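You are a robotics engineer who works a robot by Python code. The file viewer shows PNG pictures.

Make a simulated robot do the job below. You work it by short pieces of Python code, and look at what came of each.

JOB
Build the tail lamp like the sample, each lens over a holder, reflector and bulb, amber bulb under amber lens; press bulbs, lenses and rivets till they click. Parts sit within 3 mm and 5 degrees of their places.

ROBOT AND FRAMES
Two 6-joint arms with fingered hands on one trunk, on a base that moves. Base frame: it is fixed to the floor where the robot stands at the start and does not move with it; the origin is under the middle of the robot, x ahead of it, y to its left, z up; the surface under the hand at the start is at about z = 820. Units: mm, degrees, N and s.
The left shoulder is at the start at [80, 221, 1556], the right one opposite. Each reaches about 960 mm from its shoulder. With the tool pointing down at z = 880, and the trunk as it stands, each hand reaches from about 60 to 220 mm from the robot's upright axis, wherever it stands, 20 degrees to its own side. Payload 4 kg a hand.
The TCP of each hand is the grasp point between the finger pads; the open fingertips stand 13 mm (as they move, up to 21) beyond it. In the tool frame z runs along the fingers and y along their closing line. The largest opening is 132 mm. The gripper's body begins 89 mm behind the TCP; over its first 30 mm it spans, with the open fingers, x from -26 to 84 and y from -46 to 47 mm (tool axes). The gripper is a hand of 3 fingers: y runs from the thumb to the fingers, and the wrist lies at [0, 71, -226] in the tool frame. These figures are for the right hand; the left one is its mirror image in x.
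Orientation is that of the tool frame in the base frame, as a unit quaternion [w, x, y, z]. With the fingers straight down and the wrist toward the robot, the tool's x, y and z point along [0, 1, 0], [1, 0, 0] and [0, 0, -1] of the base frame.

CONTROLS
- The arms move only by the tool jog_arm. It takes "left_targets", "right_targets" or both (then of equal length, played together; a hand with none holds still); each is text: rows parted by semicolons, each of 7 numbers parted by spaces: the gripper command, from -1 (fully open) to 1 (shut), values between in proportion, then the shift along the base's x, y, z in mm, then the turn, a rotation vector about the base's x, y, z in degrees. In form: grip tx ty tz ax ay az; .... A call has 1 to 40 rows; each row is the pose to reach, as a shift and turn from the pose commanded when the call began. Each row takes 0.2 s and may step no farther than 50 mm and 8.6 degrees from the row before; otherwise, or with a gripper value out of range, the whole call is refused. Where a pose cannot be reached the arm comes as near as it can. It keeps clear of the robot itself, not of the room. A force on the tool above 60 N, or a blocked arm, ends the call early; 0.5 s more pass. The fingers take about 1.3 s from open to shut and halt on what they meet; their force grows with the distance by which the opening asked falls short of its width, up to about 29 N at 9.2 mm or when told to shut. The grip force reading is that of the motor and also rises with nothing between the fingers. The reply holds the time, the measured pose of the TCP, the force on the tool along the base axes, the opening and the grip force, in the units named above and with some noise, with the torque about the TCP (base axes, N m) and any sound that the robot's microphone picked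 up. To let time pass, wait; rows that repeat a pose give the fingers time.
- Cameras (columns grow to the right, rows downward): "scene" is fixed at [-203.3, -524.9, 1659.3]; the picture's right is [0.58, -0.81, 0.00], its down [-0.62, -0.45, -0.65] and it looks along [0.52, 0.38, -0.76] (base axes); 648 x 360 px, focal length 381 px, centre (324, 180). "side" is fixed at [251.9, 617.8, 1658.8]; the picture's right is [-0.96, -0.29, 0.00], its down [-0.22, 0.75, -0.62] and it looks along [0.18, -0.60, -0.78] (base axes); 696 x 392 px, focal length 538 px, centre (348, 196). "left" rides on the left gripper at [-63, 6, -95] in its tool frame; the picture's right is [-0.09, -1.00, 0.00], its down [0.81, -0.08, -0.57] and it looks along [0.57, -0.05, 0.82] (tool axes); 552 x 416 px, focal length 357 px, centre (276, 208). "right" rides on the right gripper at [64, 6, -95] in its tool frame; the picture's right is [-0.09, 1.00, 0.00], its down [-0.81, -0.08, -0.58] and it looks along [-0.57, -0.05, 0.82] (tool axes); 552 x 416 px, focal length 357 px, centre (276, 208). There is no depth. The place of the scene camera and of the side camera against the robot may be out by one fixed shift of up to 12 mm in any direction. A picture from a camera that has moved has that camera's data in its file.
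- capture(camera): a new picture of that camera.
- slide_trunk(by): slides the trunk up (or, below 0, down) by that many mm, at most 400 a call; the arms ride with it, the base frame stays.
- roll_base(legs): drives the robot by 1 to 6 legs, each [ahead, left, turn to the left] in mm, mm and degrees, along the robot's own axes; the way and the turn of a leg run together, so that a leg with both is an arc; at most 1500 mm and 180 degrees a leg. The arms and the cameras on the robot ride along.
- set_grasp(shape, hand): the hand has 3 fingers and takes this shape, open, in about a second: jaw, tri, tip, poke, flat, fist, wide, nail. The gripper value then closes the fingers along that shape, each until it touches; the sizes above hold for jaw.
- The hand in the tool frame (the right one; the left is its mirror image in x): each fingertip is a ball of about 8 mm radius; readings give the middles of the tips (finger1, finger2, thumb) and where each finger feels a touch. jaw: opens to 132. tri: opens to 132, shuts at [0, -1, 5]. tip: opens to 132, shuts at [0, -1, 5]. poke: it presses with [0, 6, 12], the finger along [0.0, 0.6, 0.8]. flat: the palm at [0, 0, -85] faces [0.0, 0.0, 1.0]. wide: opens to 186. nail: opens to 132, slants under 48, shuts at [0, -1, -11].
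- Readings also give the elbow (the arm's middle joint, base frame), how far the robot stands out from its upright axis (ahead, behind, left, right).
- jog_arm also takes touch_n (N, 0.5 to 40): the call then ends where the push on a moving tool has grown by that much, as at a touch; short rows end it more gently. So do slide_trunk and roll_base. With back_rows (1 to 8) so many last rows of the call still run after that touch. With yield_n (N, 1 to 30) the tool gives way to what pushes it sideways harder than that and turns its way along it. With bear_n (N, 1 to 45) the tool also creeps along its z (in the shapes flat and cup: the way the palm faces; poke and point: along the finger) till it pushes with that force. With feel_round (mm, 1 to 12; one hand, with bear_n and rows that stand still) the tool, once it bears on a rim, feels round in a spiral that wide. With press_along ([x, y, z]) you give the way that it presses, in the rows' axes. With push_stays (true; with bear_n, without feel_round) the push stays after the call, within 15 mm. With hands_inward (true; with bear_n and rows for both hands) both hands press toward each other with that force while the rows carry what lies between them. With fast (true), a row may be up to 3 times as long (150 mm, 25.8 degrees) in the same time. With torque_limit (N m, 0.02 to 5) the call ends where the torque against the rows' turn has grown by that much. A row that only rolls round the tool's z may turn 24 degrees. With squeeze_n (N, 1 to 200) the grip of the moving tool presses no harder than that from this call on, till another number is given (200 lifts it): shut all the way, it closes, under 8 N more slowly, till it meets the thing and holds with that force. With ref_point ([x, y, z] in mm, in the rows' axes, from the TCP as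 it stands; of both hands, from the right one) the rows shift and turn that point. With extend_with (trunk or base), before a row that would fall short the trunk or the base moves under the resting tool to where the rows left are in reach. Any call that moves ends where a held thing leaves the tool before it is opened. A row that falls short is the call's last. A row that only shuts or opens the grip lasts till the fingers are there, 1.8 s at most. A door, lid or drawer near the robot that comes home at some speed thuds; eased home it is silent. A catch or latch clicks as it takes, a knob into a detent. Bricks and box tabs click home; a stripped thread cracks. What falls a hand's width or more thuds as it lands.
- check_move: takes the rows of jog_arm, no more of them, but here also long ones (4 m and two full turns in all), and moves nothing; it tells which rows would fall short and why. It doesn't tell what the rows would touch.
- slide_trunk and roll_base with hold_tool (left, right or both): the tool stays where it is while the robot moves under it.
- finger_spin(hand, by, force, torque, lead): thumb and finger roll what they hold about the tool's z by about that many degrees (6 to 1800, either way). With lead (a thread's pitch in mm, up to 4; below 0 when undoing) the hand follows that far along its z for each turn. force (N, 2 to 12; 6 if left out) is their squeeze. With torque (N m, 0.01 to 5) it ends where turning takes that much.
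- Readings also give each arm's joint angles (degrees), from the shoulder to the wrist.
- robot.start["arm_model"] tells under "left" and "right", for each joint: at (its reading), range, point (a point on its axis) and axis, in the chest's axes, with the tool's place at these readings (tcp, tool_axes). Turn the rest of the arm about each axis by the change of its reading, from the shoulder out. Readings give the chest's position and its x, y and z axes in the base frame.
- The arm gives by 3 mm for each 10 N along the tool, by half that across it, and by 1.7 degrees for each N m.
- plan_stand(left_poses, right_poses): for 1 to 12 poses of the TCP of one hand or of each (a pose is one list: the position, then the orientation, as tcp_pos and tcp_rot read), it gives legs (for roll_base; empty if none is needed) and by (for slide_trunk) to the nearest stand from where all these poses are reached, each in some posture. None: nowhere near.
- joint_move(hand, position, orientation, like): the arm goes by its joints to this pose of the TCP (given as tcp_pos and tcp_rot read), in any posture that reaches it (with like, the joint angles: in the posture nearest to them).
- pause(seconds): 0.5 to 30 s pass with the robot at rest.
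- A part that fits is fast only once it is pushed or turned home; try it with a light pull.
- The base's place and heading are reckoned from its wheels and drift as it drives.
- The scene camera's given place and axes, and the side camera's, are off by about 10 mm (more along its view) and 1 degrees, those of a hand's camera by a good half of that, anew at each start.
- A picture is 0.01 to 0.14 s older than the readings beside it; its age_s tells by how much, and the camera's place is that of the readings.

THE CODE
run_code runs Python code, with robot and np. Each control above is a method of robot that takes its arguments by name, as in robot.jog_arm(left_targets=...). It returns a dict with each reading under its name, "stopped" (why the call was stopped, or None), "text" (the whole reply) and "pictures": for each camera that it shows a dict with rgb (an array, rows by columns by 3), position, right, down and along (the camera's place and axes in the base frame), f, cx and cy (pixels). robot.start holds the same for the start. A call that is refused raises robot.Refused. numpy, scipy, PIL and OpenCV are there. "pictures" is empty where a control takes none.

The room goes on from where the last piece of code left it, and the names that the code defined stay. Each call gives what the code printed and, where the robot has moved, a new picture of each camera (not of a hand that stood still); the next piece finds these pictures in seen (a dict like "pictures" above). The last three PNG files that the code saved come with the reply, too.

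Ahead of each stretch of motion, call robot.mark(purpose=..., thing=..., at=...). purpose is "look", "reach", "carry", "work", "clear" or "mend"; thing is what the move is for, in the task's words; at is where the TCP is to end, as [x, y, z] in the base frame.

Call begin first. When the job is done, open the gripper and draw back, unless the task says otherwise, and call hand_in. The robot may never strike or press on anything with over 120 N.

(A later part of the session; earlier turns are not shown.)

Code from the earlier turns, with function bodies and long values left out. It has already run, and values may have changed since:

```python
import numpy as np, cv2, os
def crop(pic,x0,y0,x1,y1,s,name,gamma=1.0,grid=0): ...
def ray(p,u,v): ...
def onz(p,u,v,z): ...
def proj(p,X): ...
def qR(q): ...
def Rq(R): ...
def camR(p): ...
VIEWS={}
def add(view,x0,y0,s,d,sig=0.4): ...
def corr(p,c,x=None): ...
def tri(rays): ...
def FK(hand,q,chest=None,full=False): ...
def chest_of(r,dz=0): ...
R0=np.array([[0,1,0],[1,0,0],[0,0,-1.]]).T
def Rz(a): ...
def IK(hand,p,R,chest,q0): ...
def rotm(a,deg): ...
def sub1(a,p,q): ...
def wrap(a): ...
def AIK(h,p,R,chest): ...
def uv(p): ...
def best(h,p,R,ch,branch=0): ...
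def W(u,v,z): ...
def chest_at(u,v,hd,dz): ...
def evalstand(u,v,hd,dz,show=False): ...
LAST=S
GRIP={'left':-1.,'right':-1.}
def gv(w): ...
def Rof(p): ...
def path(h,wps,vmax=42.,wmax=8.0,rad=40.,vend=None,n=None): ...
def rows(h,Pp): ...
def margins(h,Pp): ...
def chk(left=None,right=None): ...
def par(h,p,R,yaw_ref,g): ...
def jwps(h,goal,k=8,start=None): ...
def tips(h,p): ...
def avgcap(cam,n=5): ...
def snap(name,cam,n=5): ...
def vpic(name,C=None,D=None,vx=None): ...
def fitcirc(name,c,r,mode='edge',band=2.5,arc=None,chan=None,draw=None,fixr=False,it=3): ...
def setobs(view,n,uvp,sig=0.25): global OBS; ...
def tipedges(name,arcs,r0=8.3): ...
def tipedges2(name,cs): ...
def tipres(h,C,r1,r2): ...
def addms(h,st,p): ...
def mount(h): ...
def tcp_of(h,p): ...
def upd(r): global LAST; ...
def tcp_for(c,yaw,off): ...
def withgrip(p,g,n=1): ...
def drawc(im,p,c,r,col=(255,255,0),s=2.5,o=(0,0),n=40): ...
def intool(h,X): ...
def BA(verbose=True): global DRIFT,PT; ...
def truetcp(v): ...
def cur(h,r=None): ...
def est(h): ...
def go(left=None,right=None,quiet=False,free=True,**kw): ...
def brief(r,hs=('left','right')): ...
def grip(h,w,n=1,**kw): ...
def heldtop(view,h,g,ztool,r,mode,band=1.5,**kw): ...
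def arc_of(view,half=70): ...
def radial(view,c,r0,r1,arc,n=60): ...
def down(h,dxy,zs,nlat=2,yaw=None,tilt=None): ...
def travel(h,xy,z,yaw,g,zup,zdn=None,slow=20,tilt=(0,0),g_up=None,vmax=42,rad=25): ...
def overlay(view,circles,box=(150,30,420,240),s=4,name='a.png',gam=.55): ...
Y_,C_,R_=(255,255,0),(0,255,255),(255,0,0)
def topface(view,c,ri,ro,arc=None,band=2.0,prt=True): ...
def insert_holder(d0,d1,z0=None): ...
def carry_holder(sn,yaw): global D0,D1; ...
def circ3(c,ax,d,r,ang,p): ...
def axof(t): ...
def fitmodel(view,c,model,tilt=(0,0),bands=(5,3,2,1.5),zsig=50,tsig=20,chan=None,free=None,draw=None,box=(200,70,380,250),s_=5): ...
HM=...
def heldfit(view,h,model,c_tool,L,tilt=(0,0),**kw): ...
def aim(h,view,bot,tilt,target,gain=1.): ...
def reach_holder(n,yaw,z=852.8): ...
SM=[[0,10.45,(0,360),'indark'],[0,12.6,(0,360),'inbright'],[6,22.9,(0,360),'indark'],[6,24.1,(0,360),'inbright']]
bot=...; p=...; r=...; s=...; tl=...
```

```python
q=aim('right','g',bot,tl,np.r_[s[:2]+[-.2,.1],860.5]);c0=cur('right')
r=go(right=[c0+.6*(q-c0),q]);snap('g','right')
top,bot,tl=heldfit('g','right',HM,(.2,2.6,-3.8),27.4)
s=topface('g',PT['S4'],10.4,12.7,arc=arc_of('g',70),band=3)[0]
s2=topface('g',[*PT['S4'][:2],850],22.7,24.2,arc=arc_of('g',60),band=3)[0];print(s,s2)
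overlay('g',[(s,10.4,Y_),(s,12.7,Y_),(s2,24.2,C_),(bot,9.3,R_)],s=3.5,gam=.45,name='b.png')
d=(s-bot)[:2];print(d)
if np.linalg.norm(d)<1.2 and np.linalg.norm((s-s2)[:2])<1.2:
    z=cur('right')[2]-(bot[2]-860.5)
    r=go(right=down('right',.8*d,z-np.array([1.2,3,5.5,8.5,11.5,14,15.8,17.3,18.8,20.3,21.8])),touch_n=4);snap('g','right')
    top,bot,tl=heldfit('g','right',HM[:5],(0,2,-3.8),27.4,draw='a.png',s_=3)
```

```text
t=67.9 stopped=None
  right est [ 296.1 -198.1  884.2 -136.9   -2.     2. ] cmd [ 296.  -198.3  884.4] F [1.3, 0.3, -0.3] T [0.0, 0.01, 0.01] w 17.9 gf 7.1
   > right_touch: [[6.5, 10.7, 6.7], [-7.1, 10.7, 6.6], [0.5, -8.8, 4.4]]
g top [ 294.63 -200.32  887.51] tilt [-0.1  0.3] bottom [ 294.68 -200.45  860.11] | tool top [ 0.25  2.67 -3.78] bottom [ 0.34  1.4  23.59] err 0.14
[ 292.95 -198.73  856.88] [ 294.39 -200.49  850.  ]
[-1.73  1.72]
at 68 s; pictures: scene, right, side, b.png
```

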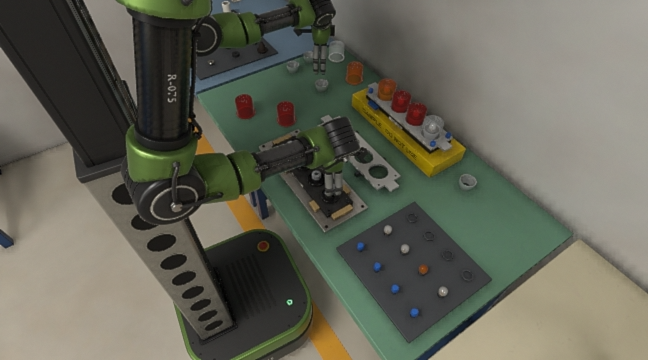

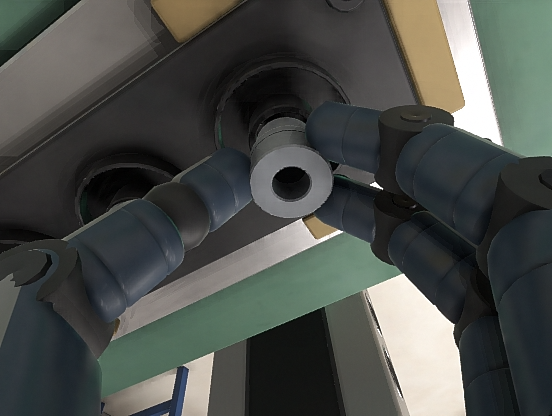

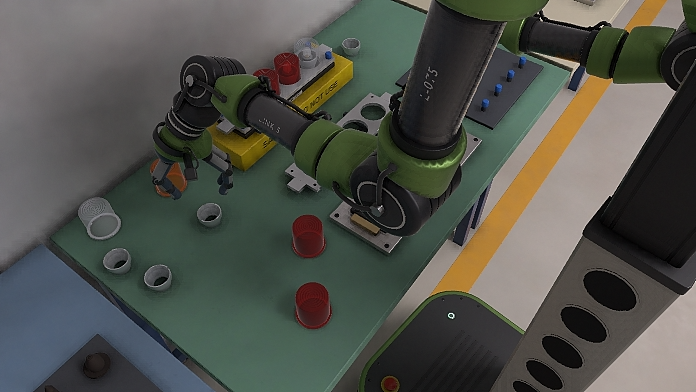

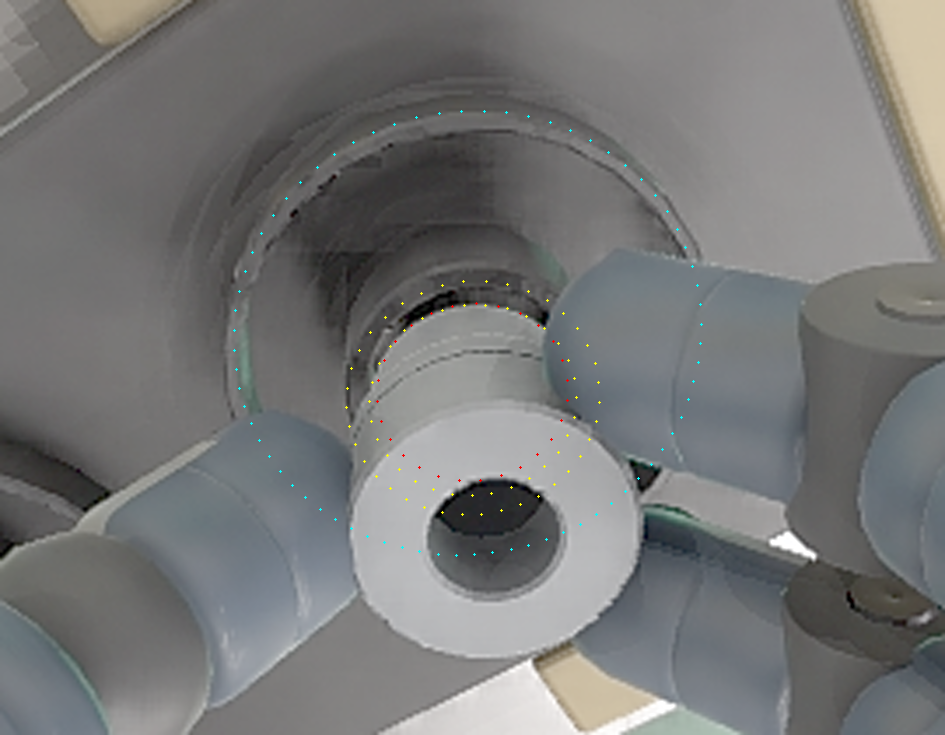

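```python
z=cur('right')[2]-(bot[2]-860.5)
robot.mark(purpose='carry',thing='holder',at=[*cur('right')[:2],868])
r=go(right=down('right',(-.2,.2),z-np.array([1.5,3.2,5.5,8.5,11.5,14,15.8,17.3,18.8,20.3,21.8])),touch_n=4);snap('g','right')
top,bot,tl=heldfit('g','right',HM[:5],(0,2,-3.8),27.4,draw='a.png',s_=3)
```

```text
t=69.5 stopped=stopped in row 5 (right hand): the force on the tool changed by as much as was asked; the commanded pose now lies on the row's line, as far along as the tool got
  right est [ 295.2 -197.1  879.2 -136.9   -2.     2. ] cmd [ 295.2 -197.1  879.2] F [-1.2, 0.2, 0.7] T [-0.01, 0.0, 0.0] w 17.2 gf 7.2
   > right_touch: [[7.0, 11.5, 6.3], [-8.4, 11.8, 6.0], [0.1, -8.3, 3.7]]
   > stopped in row 5 (right hand): the force on the tool changed by as much as was asked; the commanded pose now lies on the row's line, as far along as the tool got
g top [ 294.58 -198.27  882.52] tilt [1.2 1.5] bottom [ 294.03 -199.01  855.14] | tool top [ 0.18  1.66 -3.52] bottom [ 0.29  1.21 23.88] err 0.15
at 69 s; pictures: scene, right, side, a.png
```

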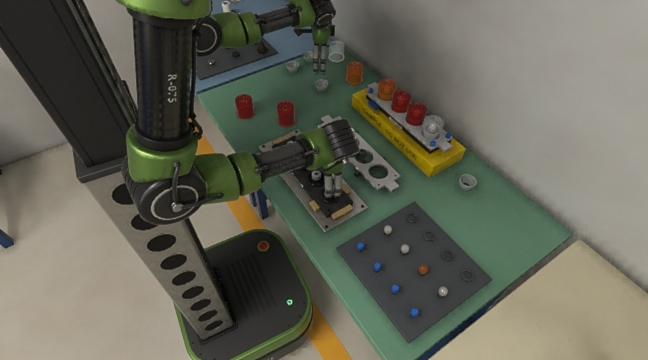

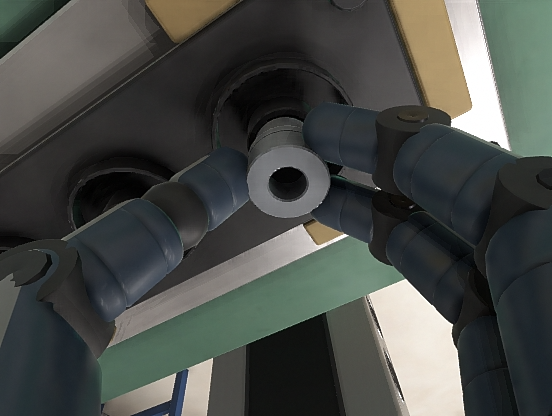

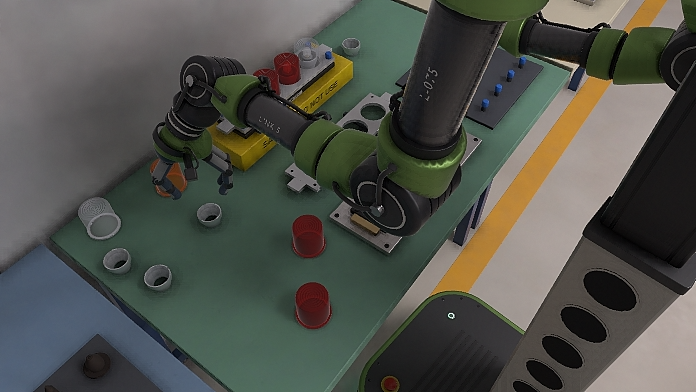

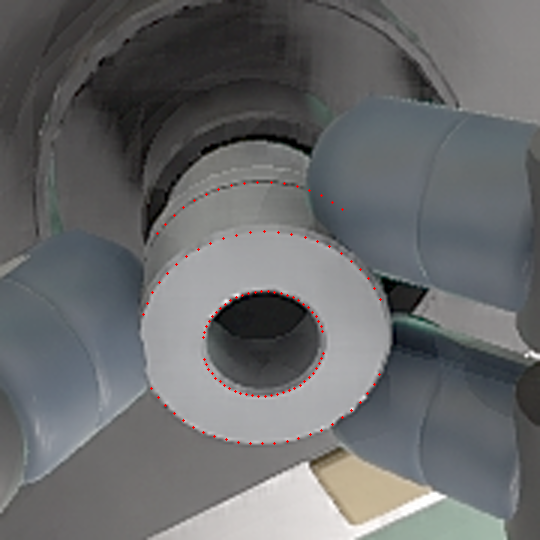

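```python
top,bot,tl=heldfit('g','right',HM,(0,2,-3.8),27.4)
s2=topface('g',[*PT['S4'][:2],851.5],23.7,25,arc=arc_of('g',80),band=3)[0];print(s2)
x,e=fitmodel('g',np.r_[s2[:2],856.9],[[5.2,23.8,(-100,100),'indark'],[0,12.6,(-30,85),'edge']],bands=(2,1.5),tsig=.01,zsig=.01);print(x,e)
overlay('g',[(np.r_[s2[:2],856.9],10.5,Y_),(np.r_[s2[:2],856.9],12.7,Y_),(s2,23.7,C_),(s2,25,C_),(bot,9.3,R_)],(195,45,375,200),s=7,gam=.4,name='b.png')
```

```text
g top [ 294.6  -198.29  882.57] tilt [1.2 1.7] bottom [ 294.05 -199.1   855.19] | tool top [ 0.2   1.67 -3.57] bottom [ 0.36  1.27 23.83] err 0.16
[ 293.91 -199.21  851.5 ]
[ 293.62 -199.15  856.9    -0.      0.  ] 0.3786071317423976
at 69 s; pictures: b.png
```

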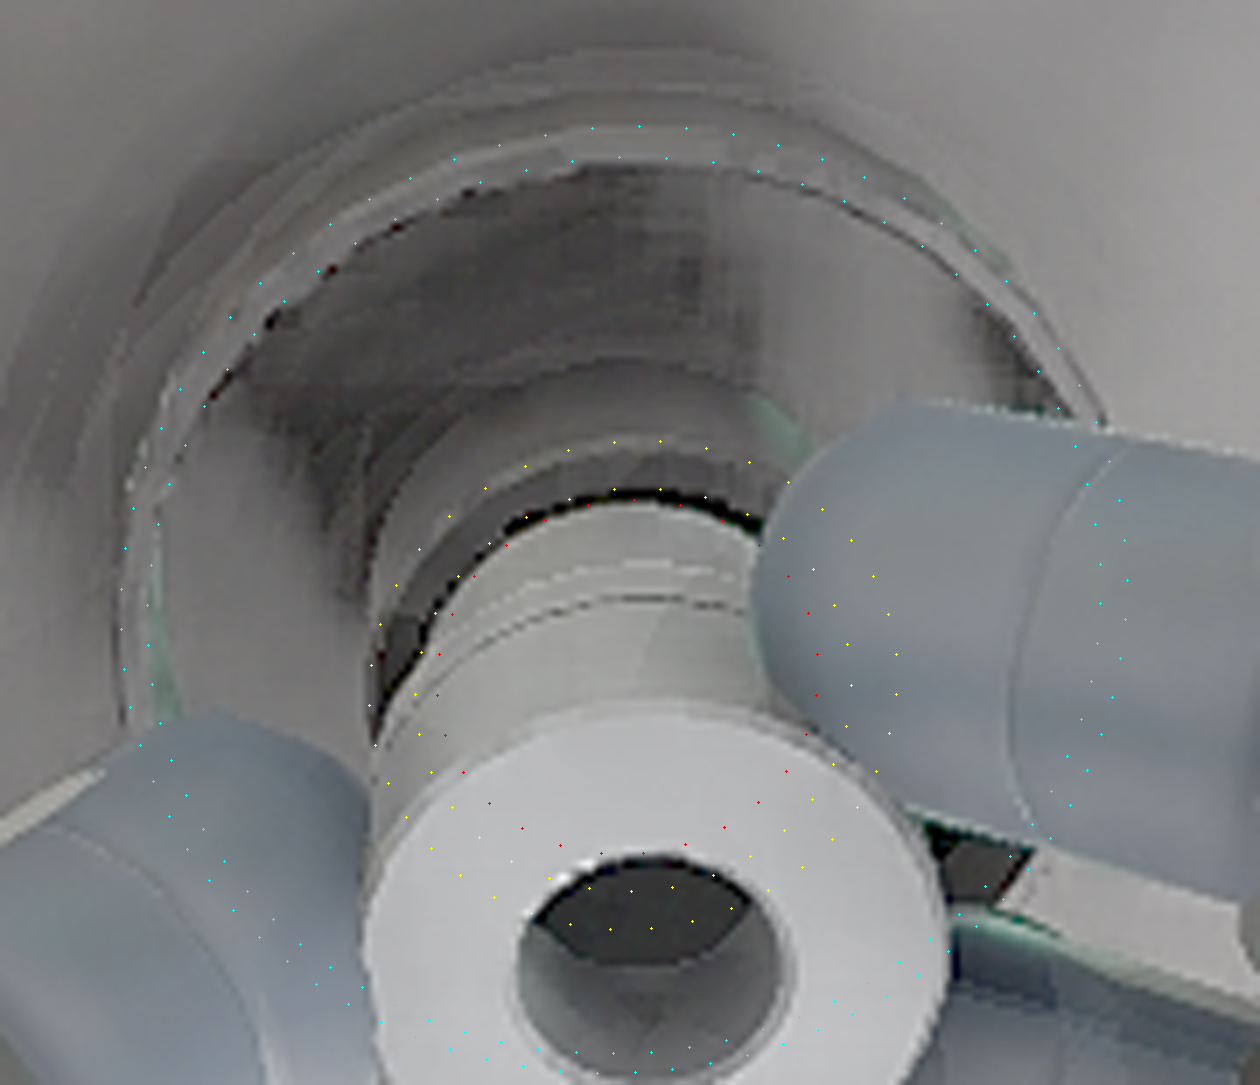

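```python
z=cur('right')[2]
r=go(right=down('right',(-.6,-.5),z-np.array([.7,2,4,6.5,9,10.8,12.3,13.8,15.3,16.8])),touch_n=5.5);snap('g','right')
top,bot,tl=heldfit('g','right',HM[:5],(0,2,-3.8),27.4,draw='a.png',s_=3)
```

```text
t=71.9 stopped=stopped in row 10 (right hand): the force on the tool changed by as much as was asked; the commanded pose now lies on the row's line, as far along as the tool got
  right est [ 295.  -198.8  867.5 -136.9   -1.9    1.9] cmd [ 295.  -198.8  867.5] F [0.4, 0.4, 1.7] T [0.0, 0.02, 0.01] w 17.1 gf 7.5
   > right_touch: [[6.3, 9.6, 5.2], [-8.2, 11.2, 5.9], [0.5, -9.6, 5.2]]
   > stopped in row 10 (right hand): the force on the tool changed by as much as was asked; the commanded pose now lies on the row's line, as far along as the tool got
g top [ 293.64 -199.96  871.41] tilt [ 0.2 -0.1] bottom [ 293.54 -199.9   844.01] | tool top [ 0.15  1.9  -3.96] bottom [-0.01  0.67 23.41] err 0.15
at 72 s; pictures: scene, right, side, a.png
```

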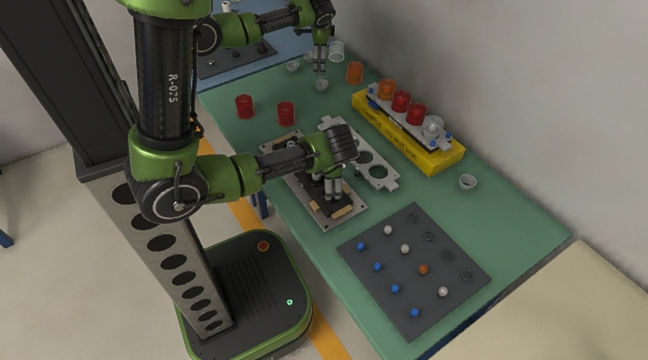

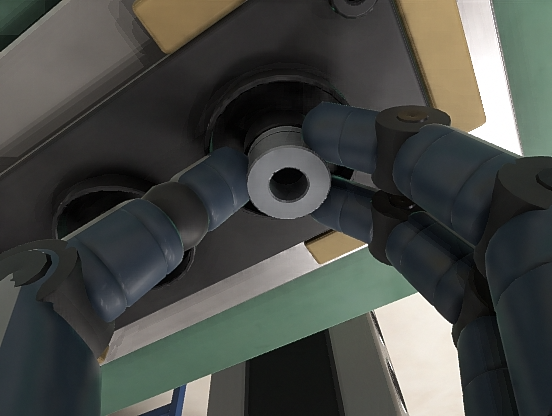

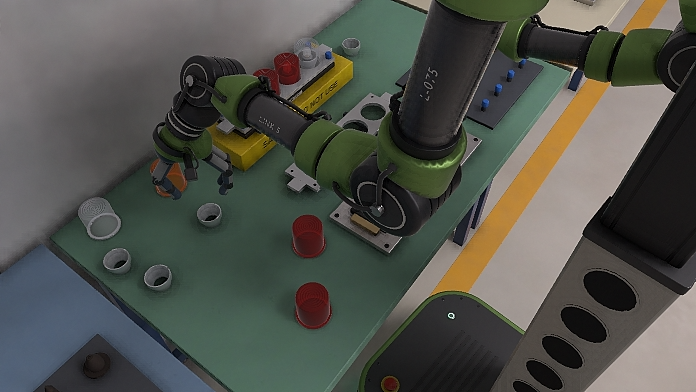

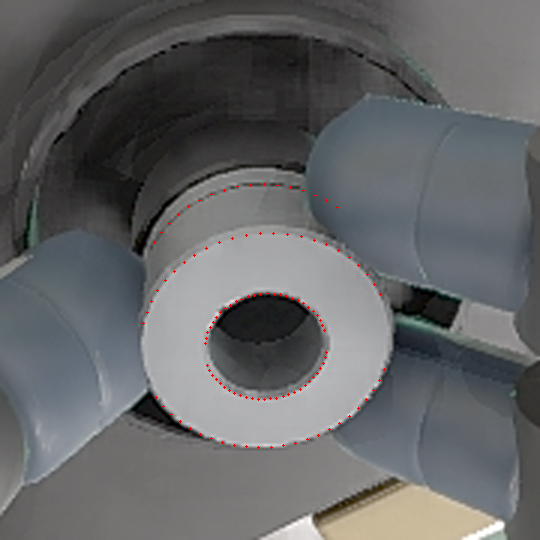

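```python
VIEWS['right12']=VIEWS.pop('g')
R1=PT['R1']
for z in (823.5,826,829): print(z,fitcirc('left3',[*R1[:2],z],13.3,'indark',2,arc=None)[:3])
print('rim',fitcirc('left3',R1,22.5,'inbright',1)[:3],fitcirc('left3',R1,20.8,'indark',1)[:3])
def prof_overlay(view,c,prof,box,s,name):
    overlay(view,[(np.array(c)-[0,0,d],r_,R_) for d,r_ in prof],box,s,name,.7)
prof=[(0,22.5),(8,21),(17,18.5),(26,15.5)]
prof_overlay('left0',R1,prof,(70,220,160,300),9,'a.png')
prof_overlay('left0',PT['R2'],prof,(75,320,150,385),11,'b.png')
ch=chest_of(LAST)
for yaw in (-160,-170,-180,-190,-195): print(yaw,[ '%.0f/%d'%best('right',np.r_[PT['R4'][:2],z],Rz(yaw)@R0,ch)[1:] for z in (847,880,920)],['%.0f/%d'%best('right',np.r_[PT['S4'][:2],z],Rz(yaw+20)@R0,ch)[1:] for z in (870,920)])
```

```text
823.5 (array([678.24, 101.09, 823.5 ]), np.float64(13.426867114795233), 0.09723714979492559)
826 (array([677.85, 101.82, 826.  ]), np.float64(13.242961470639434), 0.09653593069757527)
829 (array([677.37, 102.7 , 829.  ]), np.float64(13.021562034150604), 0.07918901632570563)
rim (array([678.39, 100.74, 849.57]), np.float64(22.402433876254076), 0.0498135318829771) (array([678.39, 100.74, 849.57]), np.float64(20.497263142294358), 0.04822259995016509)
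-160 ['-99/-1', '27/3', '45/3'] ['40/1', '33/3']
-170 ['-99/-1', '34/3', '49/3'] ['39/1', '32/3']
-180 ['14/3', '39/3', '42/6'] ['37/1', '32/3']
-190 ['24/3', '34/6', '28/6'] ['33/6', '29/6']
-195 ['26/3', '26/6', '21/6'] ['24/6', '20/6']
at 72 s; pictures: a.png, b.png
```

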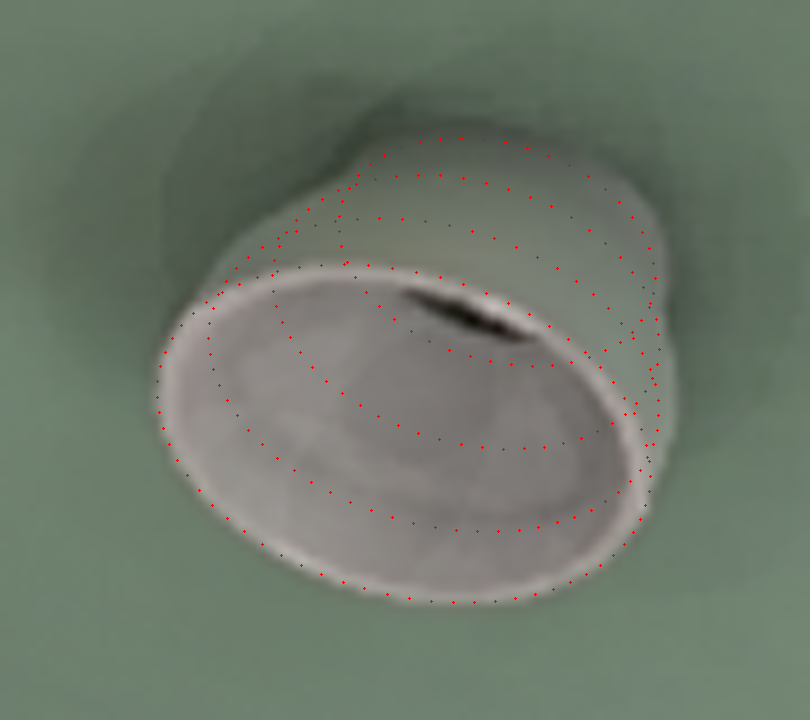

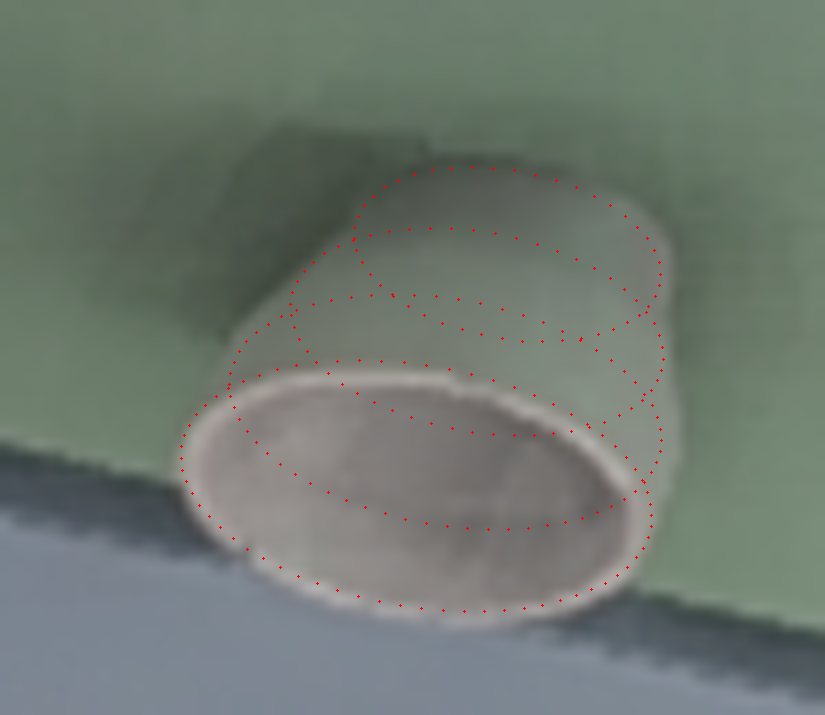

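```python
robot.mark(purpose='clear',thing='holder',at=cur('right')[:3].tolist())
grip('right',33,quiet=True)
yaw=-188;xy=tcp_for(PT['R4'],yaw,(0,1))
p=travel('right',xy,882,yaw,gv(58),925,925,slow=0);print(margins('right',p))
robot.mark(purpose='reach',thing='reflector',at=[*xy,850])
r=go(right=p);snap('g','right')
RM=[[0,22.4,(0,360),'inbright'],[0,20.5,(0,360),'indark']]
x,e=fitmodel('g',PT['R4'],RM,bands=(7,4,2,1.5),tsig=.01,draw='a.png',box=(190,50,380,230),s_=4);print(x,e,PT['R4'])
```

```text
41/1 35/3 35/3 39/3 43/3 45/5 47/5 45/6 41/6 37/6 34/6 32/6 35/6 37/6
t=76.4 stopped=None
  right est [ 557.9 -481.1  880.7 -187.9    0.2    0. ] cmd [ 557.  -480.8  881.7] F [0.2, 0.0, -0.5] T [-0.01, -0.02, 0.03] w 56.6 gf 0.1
[ 556.73 -481.63  849.89   -0.      0.  ] 0.1034294695336107 [ 555.65 -480.6   849.6 ]
at 76 s; pictures: scene, right, side, a.png
```

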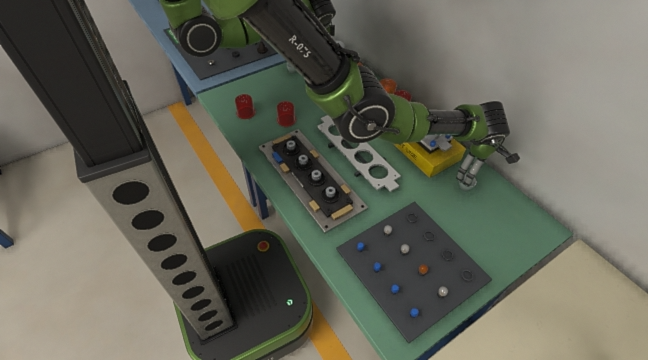

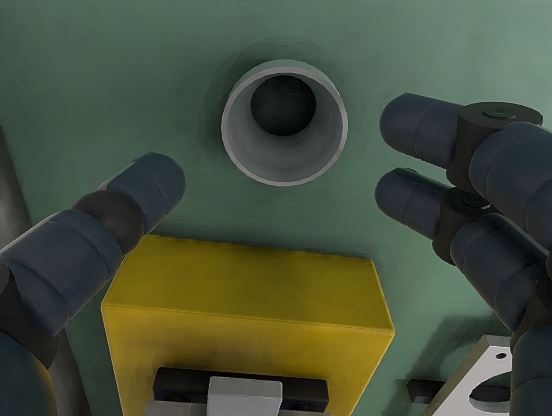

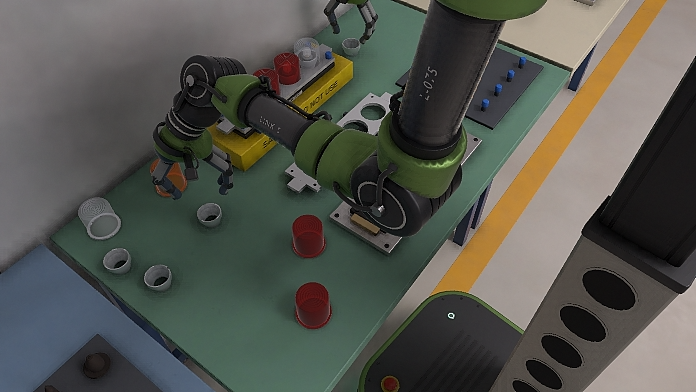

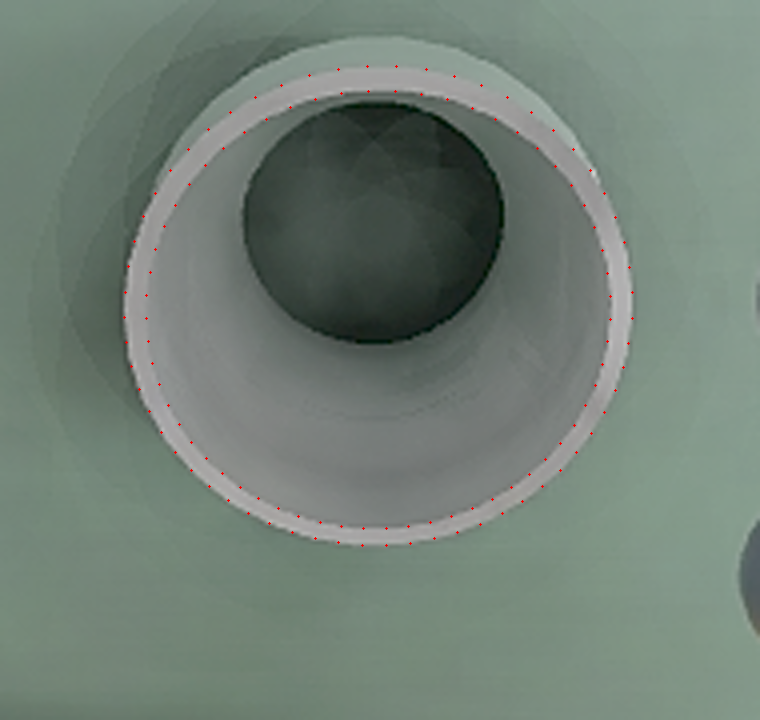

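```python
VIEWS['right13']=VIEWS['g']
RM4=RM+[[22,13.4,(-75,75),'indark'],[25,13.4,(105,255),'indark']]
y,e=fitmodel('g',x[:3],RM4,bands=(5,3,2,1.5),free=[(2,0),(2,1),(3,0),(3,1)]);print(y,e)
for (i,j),v in zip([(2,0),(2,1),(3,0),(3,1)],y[5:]): RM4[i][j]=v
def descend_to(h,view,c,ctool,k=4,g=None):
    """go straight to the pose in which the point c (in the view's frame) lies at ctool in the tool frame"""
    Pt,Rt=tcp_of(h,VIEWS[view]['pic']); c0=cur(h); q=c0.copy()
    q[:3]+=(np.array(c)-Rt@np.array(ctool,float))-Pt
    if g is not None: q[6]=g
    f=1-(1-np.arange(1,k+1)/k)**1.6; f[0]*=.7
    return np.array([np.r_[c0[:2]+(q-c0)[:2]*min(1,2.2*a),c0[2]+(q-c0)[2]*a,q[3:]] for a in f])
p=descend_to('right','g',x[:3],(0,.9,-.3),5);print(p[-1])
r=go(right=p)
r=grip('right',37,squeeze_n=7);print(r['right_fingertips']);snap('g','right')
top,bot,tl=heldfit('g','right',RM4,(0,.9,-.3),26,draw='a.png',box=(190,80,390,270),s_=4)
```

```text
[ 556.73 -481.63  849.89   -0.      0.     22.99   13.63   27.83   13.67] 0.10000568273095062
[ 556.31 -481.9   850.88 -187.98    0.04    0.      0.12]
t=77.9 stopped=None
  right est [ 557.  -482.2  850.4 -188.     0.1   -0.1] cmd [ 556.5 -482.   850.8] F [0.1, 0.1, -0.1] T [0.0, 0.0, -0.02] w 56.6 gf 0.0
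t=79.9 stopped=None
  right est [ 556.9 -482.3  850.5 -188.     0.    -0.1] cmd [ 556.5 -482.   850.8] F [0.4, -0.3, -0.1] T [0.0, -0.02, 0.04] w 38.4 gf 4.5
   > left_mean force: [-0.14, -0.08, 0.26]
   > right_mean force: [0.07, 0.01, 0.02]
   > right_touch: [[7.9, 21.7, 5.3], [-9.8, 22.3, 5.4], [1.1, -20.8, 4.1]]
[[12.2, 27.4, 5.4], [-12.6, 27.9, 5.4], [0.0, -27.7, 3.2]]
g top [ 556.28 -480.9   850.36] tilt [-0.7  0.3] bottom [ 556.58 -481.04  824.36] | tool top [-0.85  0.95  0.54] bottom [-0.73  0.68 26.54] err 0.2
at 80 s; pictures: scene, right, side, a.png
```

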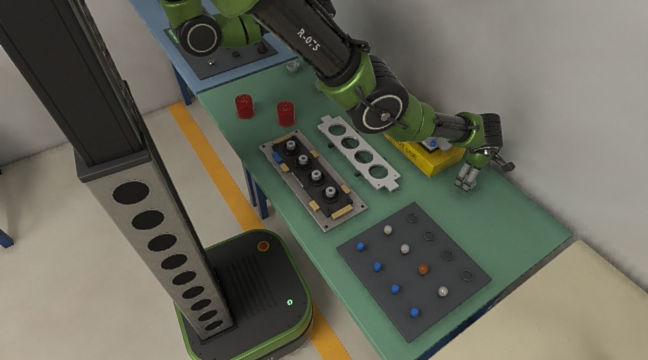

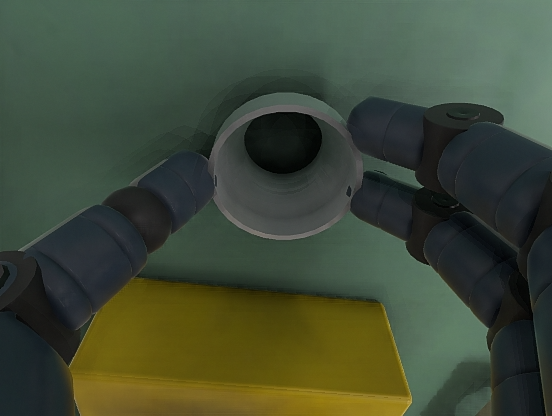

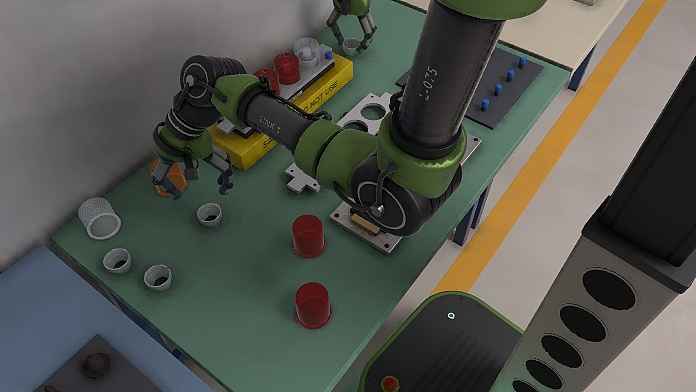

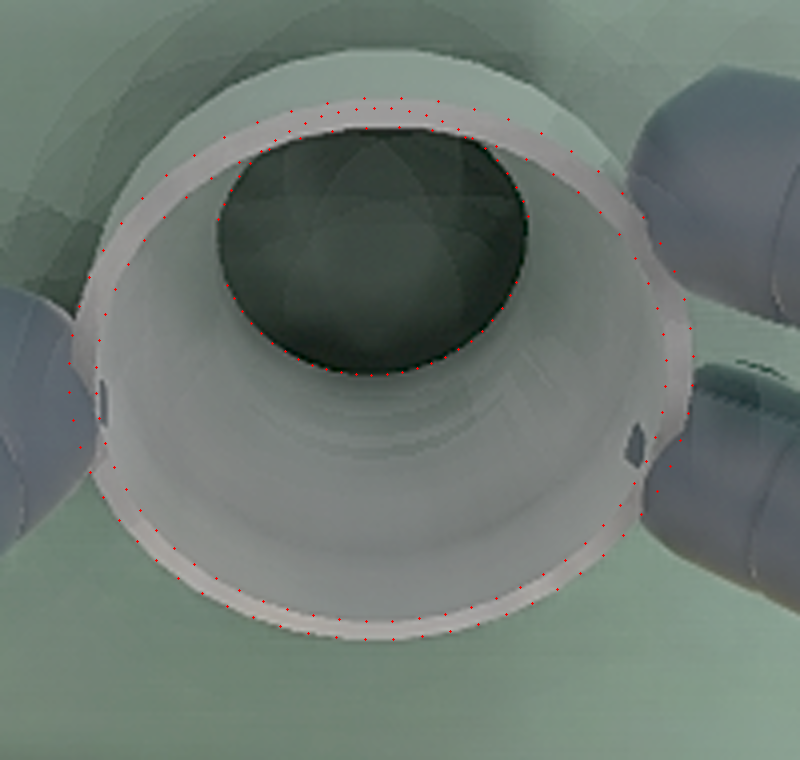

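```python
RH=[[0,22.4,(-50,50),'inbright'],[0,22.4,(130,230),'inbright'],[0,20.5,(-85,85),'indark'],[0,20.5,(110,250),'indark'],[23,13.63,(45,80),'indark'],[23,13.63,(-80,-45),'indark'],[27.8,13.67,(105,255),'edge']]
c0=cur('right');g=GRIP['right'];yaw=-168; xy=tcp_for(PT['S4']+[.7,0,0],yaw,(-.7,.7))
p=path('right',[[c0[0],c0[1],925,c0[3],0,0,g],[*xy,928,yaw,0,0,g],[*xy,906,yaw,0,0,g]],rad=[30,18],vmax=38)
print(margins('right',p))
robot.mark(purpose='carry',thing='reflector',at=[*xy,872])
r=go(right=p); snap('g','right')
top,bot,tl=heldfit('g','right',RH,(-.8,.9,.5),27.8,draw='a.png',box=(190,60,390,260),s_=5)
```

```text
33/3 35/6 31/6 30/6 31/6 31/6 32/6 32/6 33/6 33/6 33/6 33/6 31/3 32/6 33/6
t=83.5 stopped=None
  right est [ 294.5 -199.7  907.  -168.     0.1   -0.2] cmd [ 294.3 -200.   906.3] F [-0.3, 0.5, -0.6] T [-0.01, 0.03, 0.0] w 38.4 gf 4.6
   > right_touch: [[8.4, 22.2, 4.6], [-9.1, 22.2, 4.6], [2.1, -20.9, 3.5]]
g top [ 293.46 -198.35  906.25] tilt [-0.9  0.1] bottom [ 293.92 -198.42  878.45] | tool top [-0.93  0.86  0.74] bottom [-0.75  0.54 28.54] err 0.19
at 83 s; pictures: scene, right, side, a.png
```

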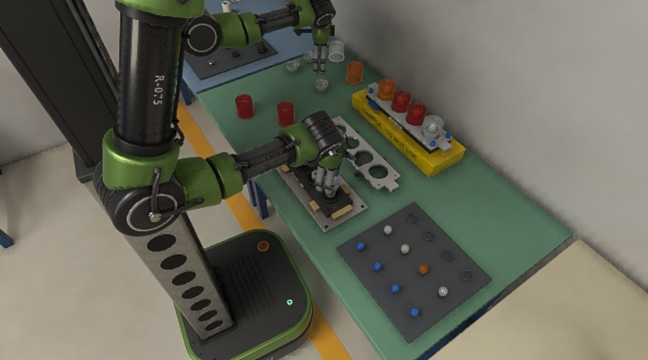

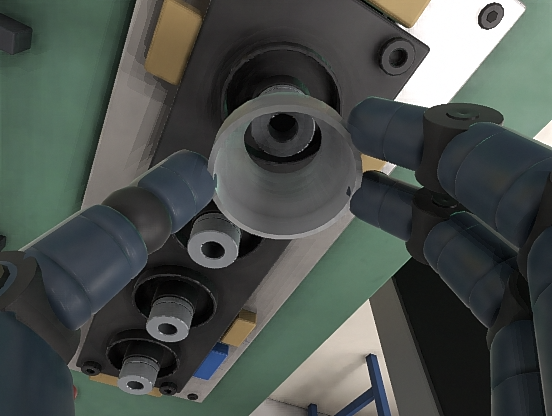

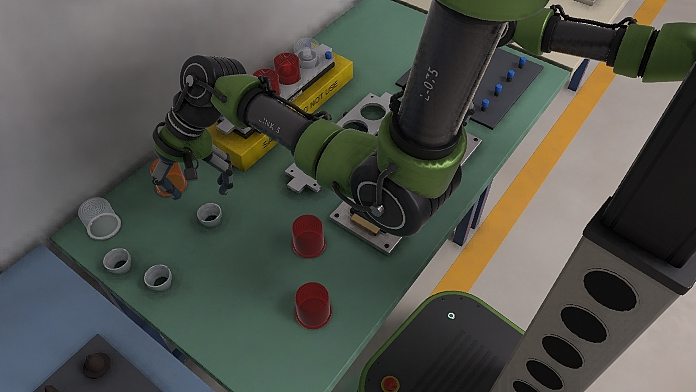

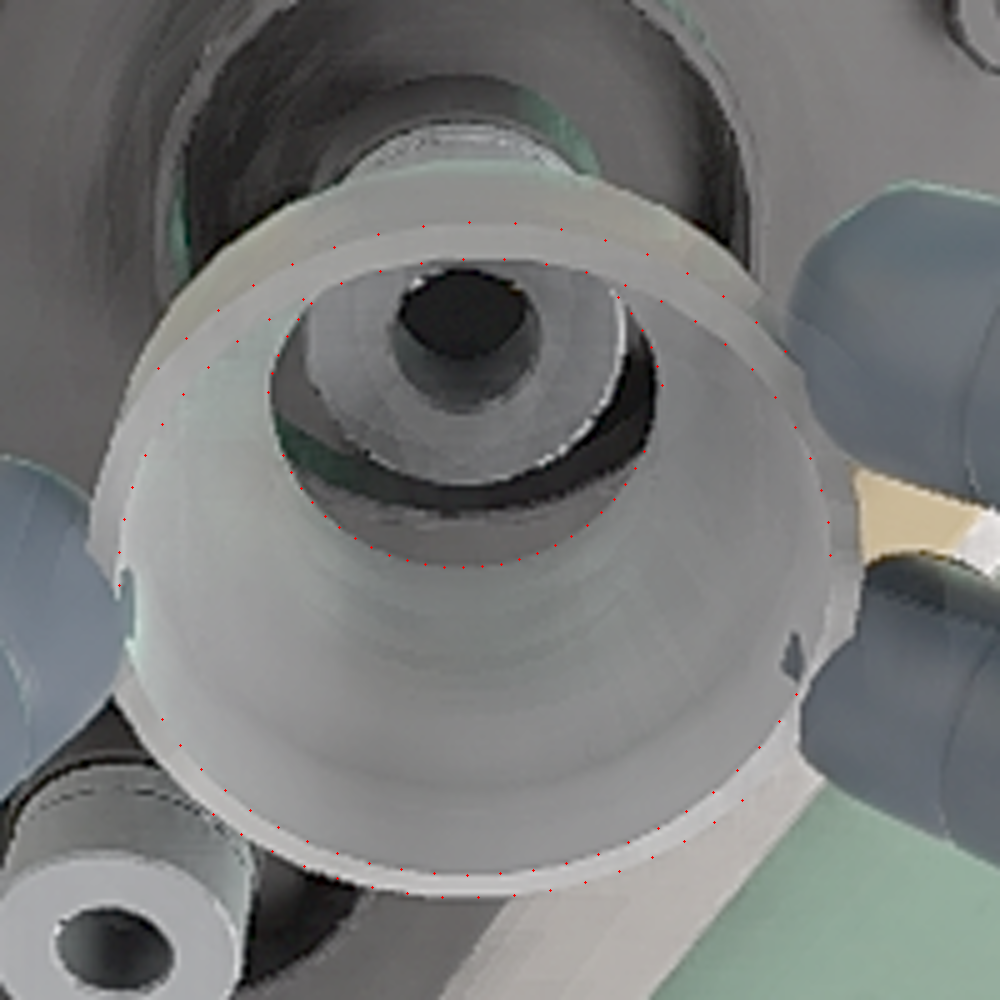

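```python
VIEWS['right14']=VIEWS['g']
KM=[[0,11.53,(-70,70),'inbright'],[0,5.64,(-80,80),'indark'],[0,5.7,(100,260),'indark'],[.3,11.62,(110,250),'inbright']]
KH=[[0,5.64,(-80,80),'indark'],[0,5.7,(100,260),'indark'],[.3,11.7,(85,275),'inbright']]
for i in (1,2,3,4):
    x,e=fitmodel('g',np.r_[PT['S%d'%i][:2],871.3],KH if i==4 else KM,bands=(4,2,1.5),tsig=.01,zsig=.01,draw='a.png',box=(190,60,390,260),s_=4);print(i,x[:3],e,PT['S%d'%i])
    setobs('right14','K%d'%i,proj(vpic('g'),x[:3]),.3)
k4=x[:3]; print('free z',fitmodel('g',k4,KH,bands=(2,1.5),tsig=.01))
print('shift',(k4-bot)[:2])
print(fitcirc('g',PT['H4'],2.9,'indark',1.5),PT['H4'])
```

```text
1 [368.25 -10.42 871.3 ] 0.4962690047665114 [367.84  -9.53 856.94]
2 [343.41 -73.46 871.3 ] 0.6271369797158237 [343.08 -72.78 856.91]
3 [ 318.82 -136.17  871.3 ] 0.37194003705180645 [ 317.85 -136.18  856.95]
4 [ 293.85 -199.68  871.3 ] 0.22496703695767986 [ 292.75 -199.49  856.88]
free z (array([ 293.86, -199.69,  871.3 ,   -0.  ,   -0.  ]), 0.24157354038303372)
shift [-0.07 -1.26]
(array([ 252.02, -224.28,  848.97]), np.float64(3.6043153069306353), 0.0523146279304425, array([398.22,  58.13])) [ 251.2  -224.35  848.97]
at 83 s; pictures: a.png
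```

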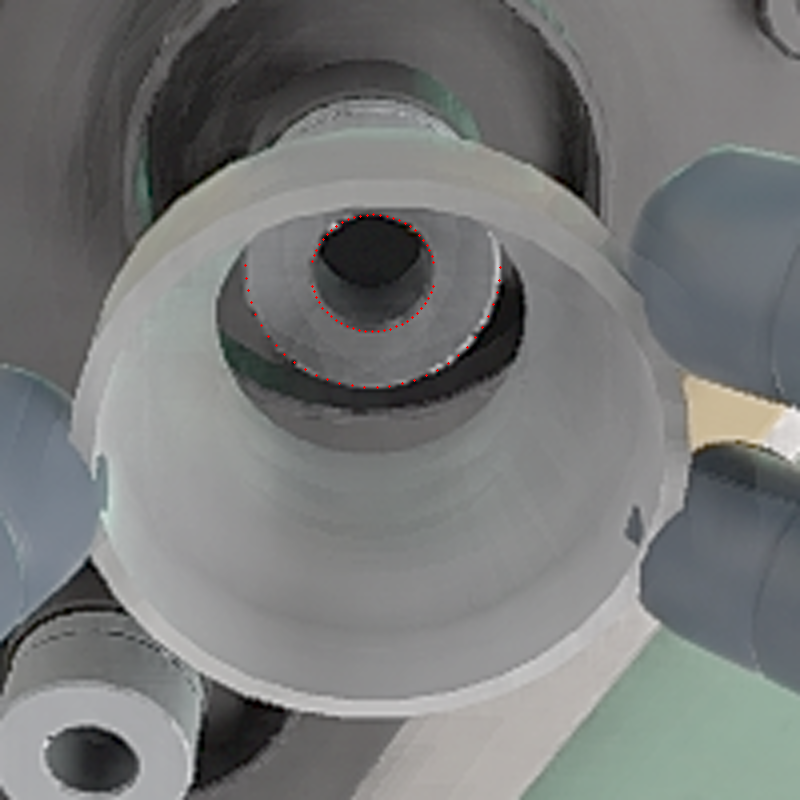

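```python
def lower_reflector(h,d,bot,tl=(0,0),floor=845.):
    z=cur(h)[2]-bot[2]
    zs=[b for b in (876,873,870.5,867,863,860,857.5,855.5,852.5,849.5,847,845.5,844,842.5,841) if b<bot[2]-1]
    robot.mark(purpose='carry',thing='reflector',at=[*(cur(h)[:2]+d),z+floor])
    r=go(**{h:down(h,d,z+np.array(zs),tilt=(tl[1],-tl[0]))},touch_n=3);snap('g',h)
    return r
r=lower_reflector('right',np.array([-.1,-1.2]),bot)
top,bot,tl=heldfit('g','right',RH[:4],(-.8,.9,.5),27.8,draw='a.png',box=(190,60,390,260),s_=4)
```

```text
t=87.1 stopped=stopped in row 15 (right hand): the force on the tool changed by as much as was asked; the commanded pose now lies on the row's line, as far along as the tool got
  right est [ 293.9 -199.7  873.1 -168.1    0.2   -0.2] cmd [ 293.9 -199.7  873.1] F [-0.5, -0.1, -0.4] T [-0.04, 0.01, 0.03] w 38.7 gf 4.4
   > right_touch: [[8.0, 22.6, 5.3], [-8.9, 22.7, 5.9], [1.2, -21.2, 3.5]]
   > stopped in row 15 (right hand): the force on the tool changed by as much as was asked; the commanded pose now lies on the row's line, as far along as the tool got
g top [ 293.33 -198.33  872.17] tilt [-0.1 -0.1] bottom [ 293.4  -198.28  844.37] | tool top [-0.96  0.68  0.39] bottom [-0.93  0.7  28.19] err 0.1
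at 87 s; pictures: scene, right, side, a.png
```

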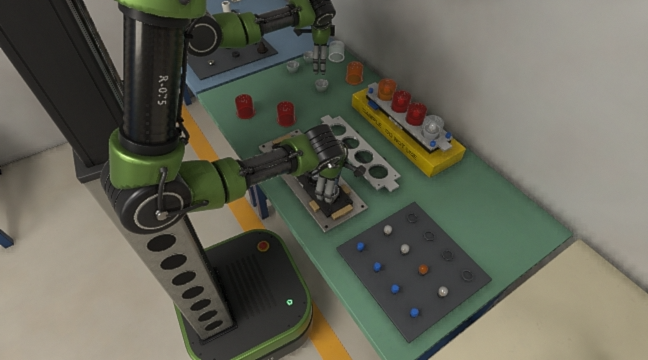

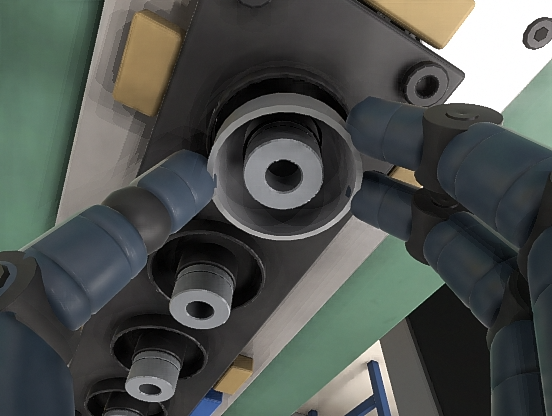

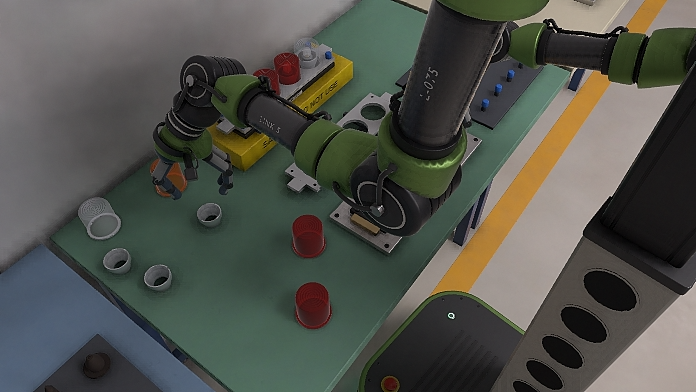

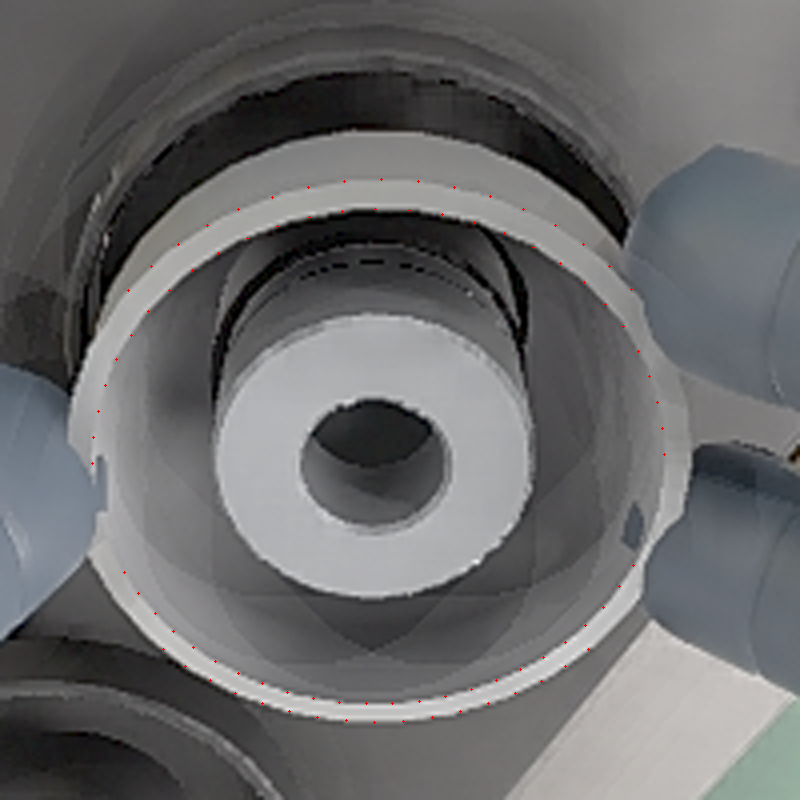

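```python
VIEWS['right15']=VIEWS['g']
robot.mark(purpose='clear',thing='reflector',at=cur('right')[:3].tolist())
grip('right',52,quiet=True)
snap('g','left')
x,e=fitmodel('g',PT['R1'],RM4,bands=(5,3,2,1.5),tsig=.01,zsig=1);print(x,e,est('left'),cur('left'))
pl=descend_to('left','g',x[:3],(0,.9,-1.2),8,g=gv(56));print(pl[-1])
yaw=-145;xy=tcp_for(PT['b3'],yaw,(0,2))
pr=travel('right',xy,885,yaw,gv(34),925,915,slow=0);print(margins('right',pr),'|',margins('left',pl))
robot.mark(purpose='reach',thing='reflector',at=pl[-1][:3].tolist())
r=go(pl,pr);snap('g','left');snap('right16','right')
top,bot,tl=heldfit('g','left',RM4[:2]+RH[4:],(0,.9,-1.2),27.8,tsig=.5,draw='a.png',box=(160,80,360,280),s_=4)
crop(VIEWS['right16']['pic'],130,20,430,260,4,'b.png',0.7,20)
```

```text
[678.09  99.03 849.2   -0.     0.  ] 0.10049475620905798 [ 680.22  103.25  923.41 -150.03    0.06    0.26    0.03] [ 679.3   103.8   924.2  -150.      0.      0.      0.03]
[ 678.4   100.07  849.04 -150.      0.      0.      0.15]
34/6 32/3 32/3 34/3 36/5 29/5 24/5 19/5 16/5 18/5 19/5 | 47/5 50/5 51/5 53/5 54/5 55/5 56/5 56/5
t=91.7 stopped=None
  left est [ 678.8  100.2  848.8 -149.9    0.     0.2] cmd [678.5 100.1 849. ] F [0.0, 0.1, -0.1] T [0.01, -0.01, 0.04] w 55.8 gf 0.2
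  right est [ 240.1 -496.6  884.3 -145.     0.1    0.3] cmd [ 241.9 -495.1  884.8] F [-0.2, -0.1, -0.3] T [0.01, 0.02, 0.01] w 34.9 gf 0.1
g top [678.53 100.12 848.47] tilt [-0.1  0.2] bottom [678.57 100.02 820.67] | tool top [0.63 0.27 0.09] bottom [ 0.78  0.22 27.89] err 0.1
at 92 s; pictures: scene, right, left, side, a.png, b.png
```

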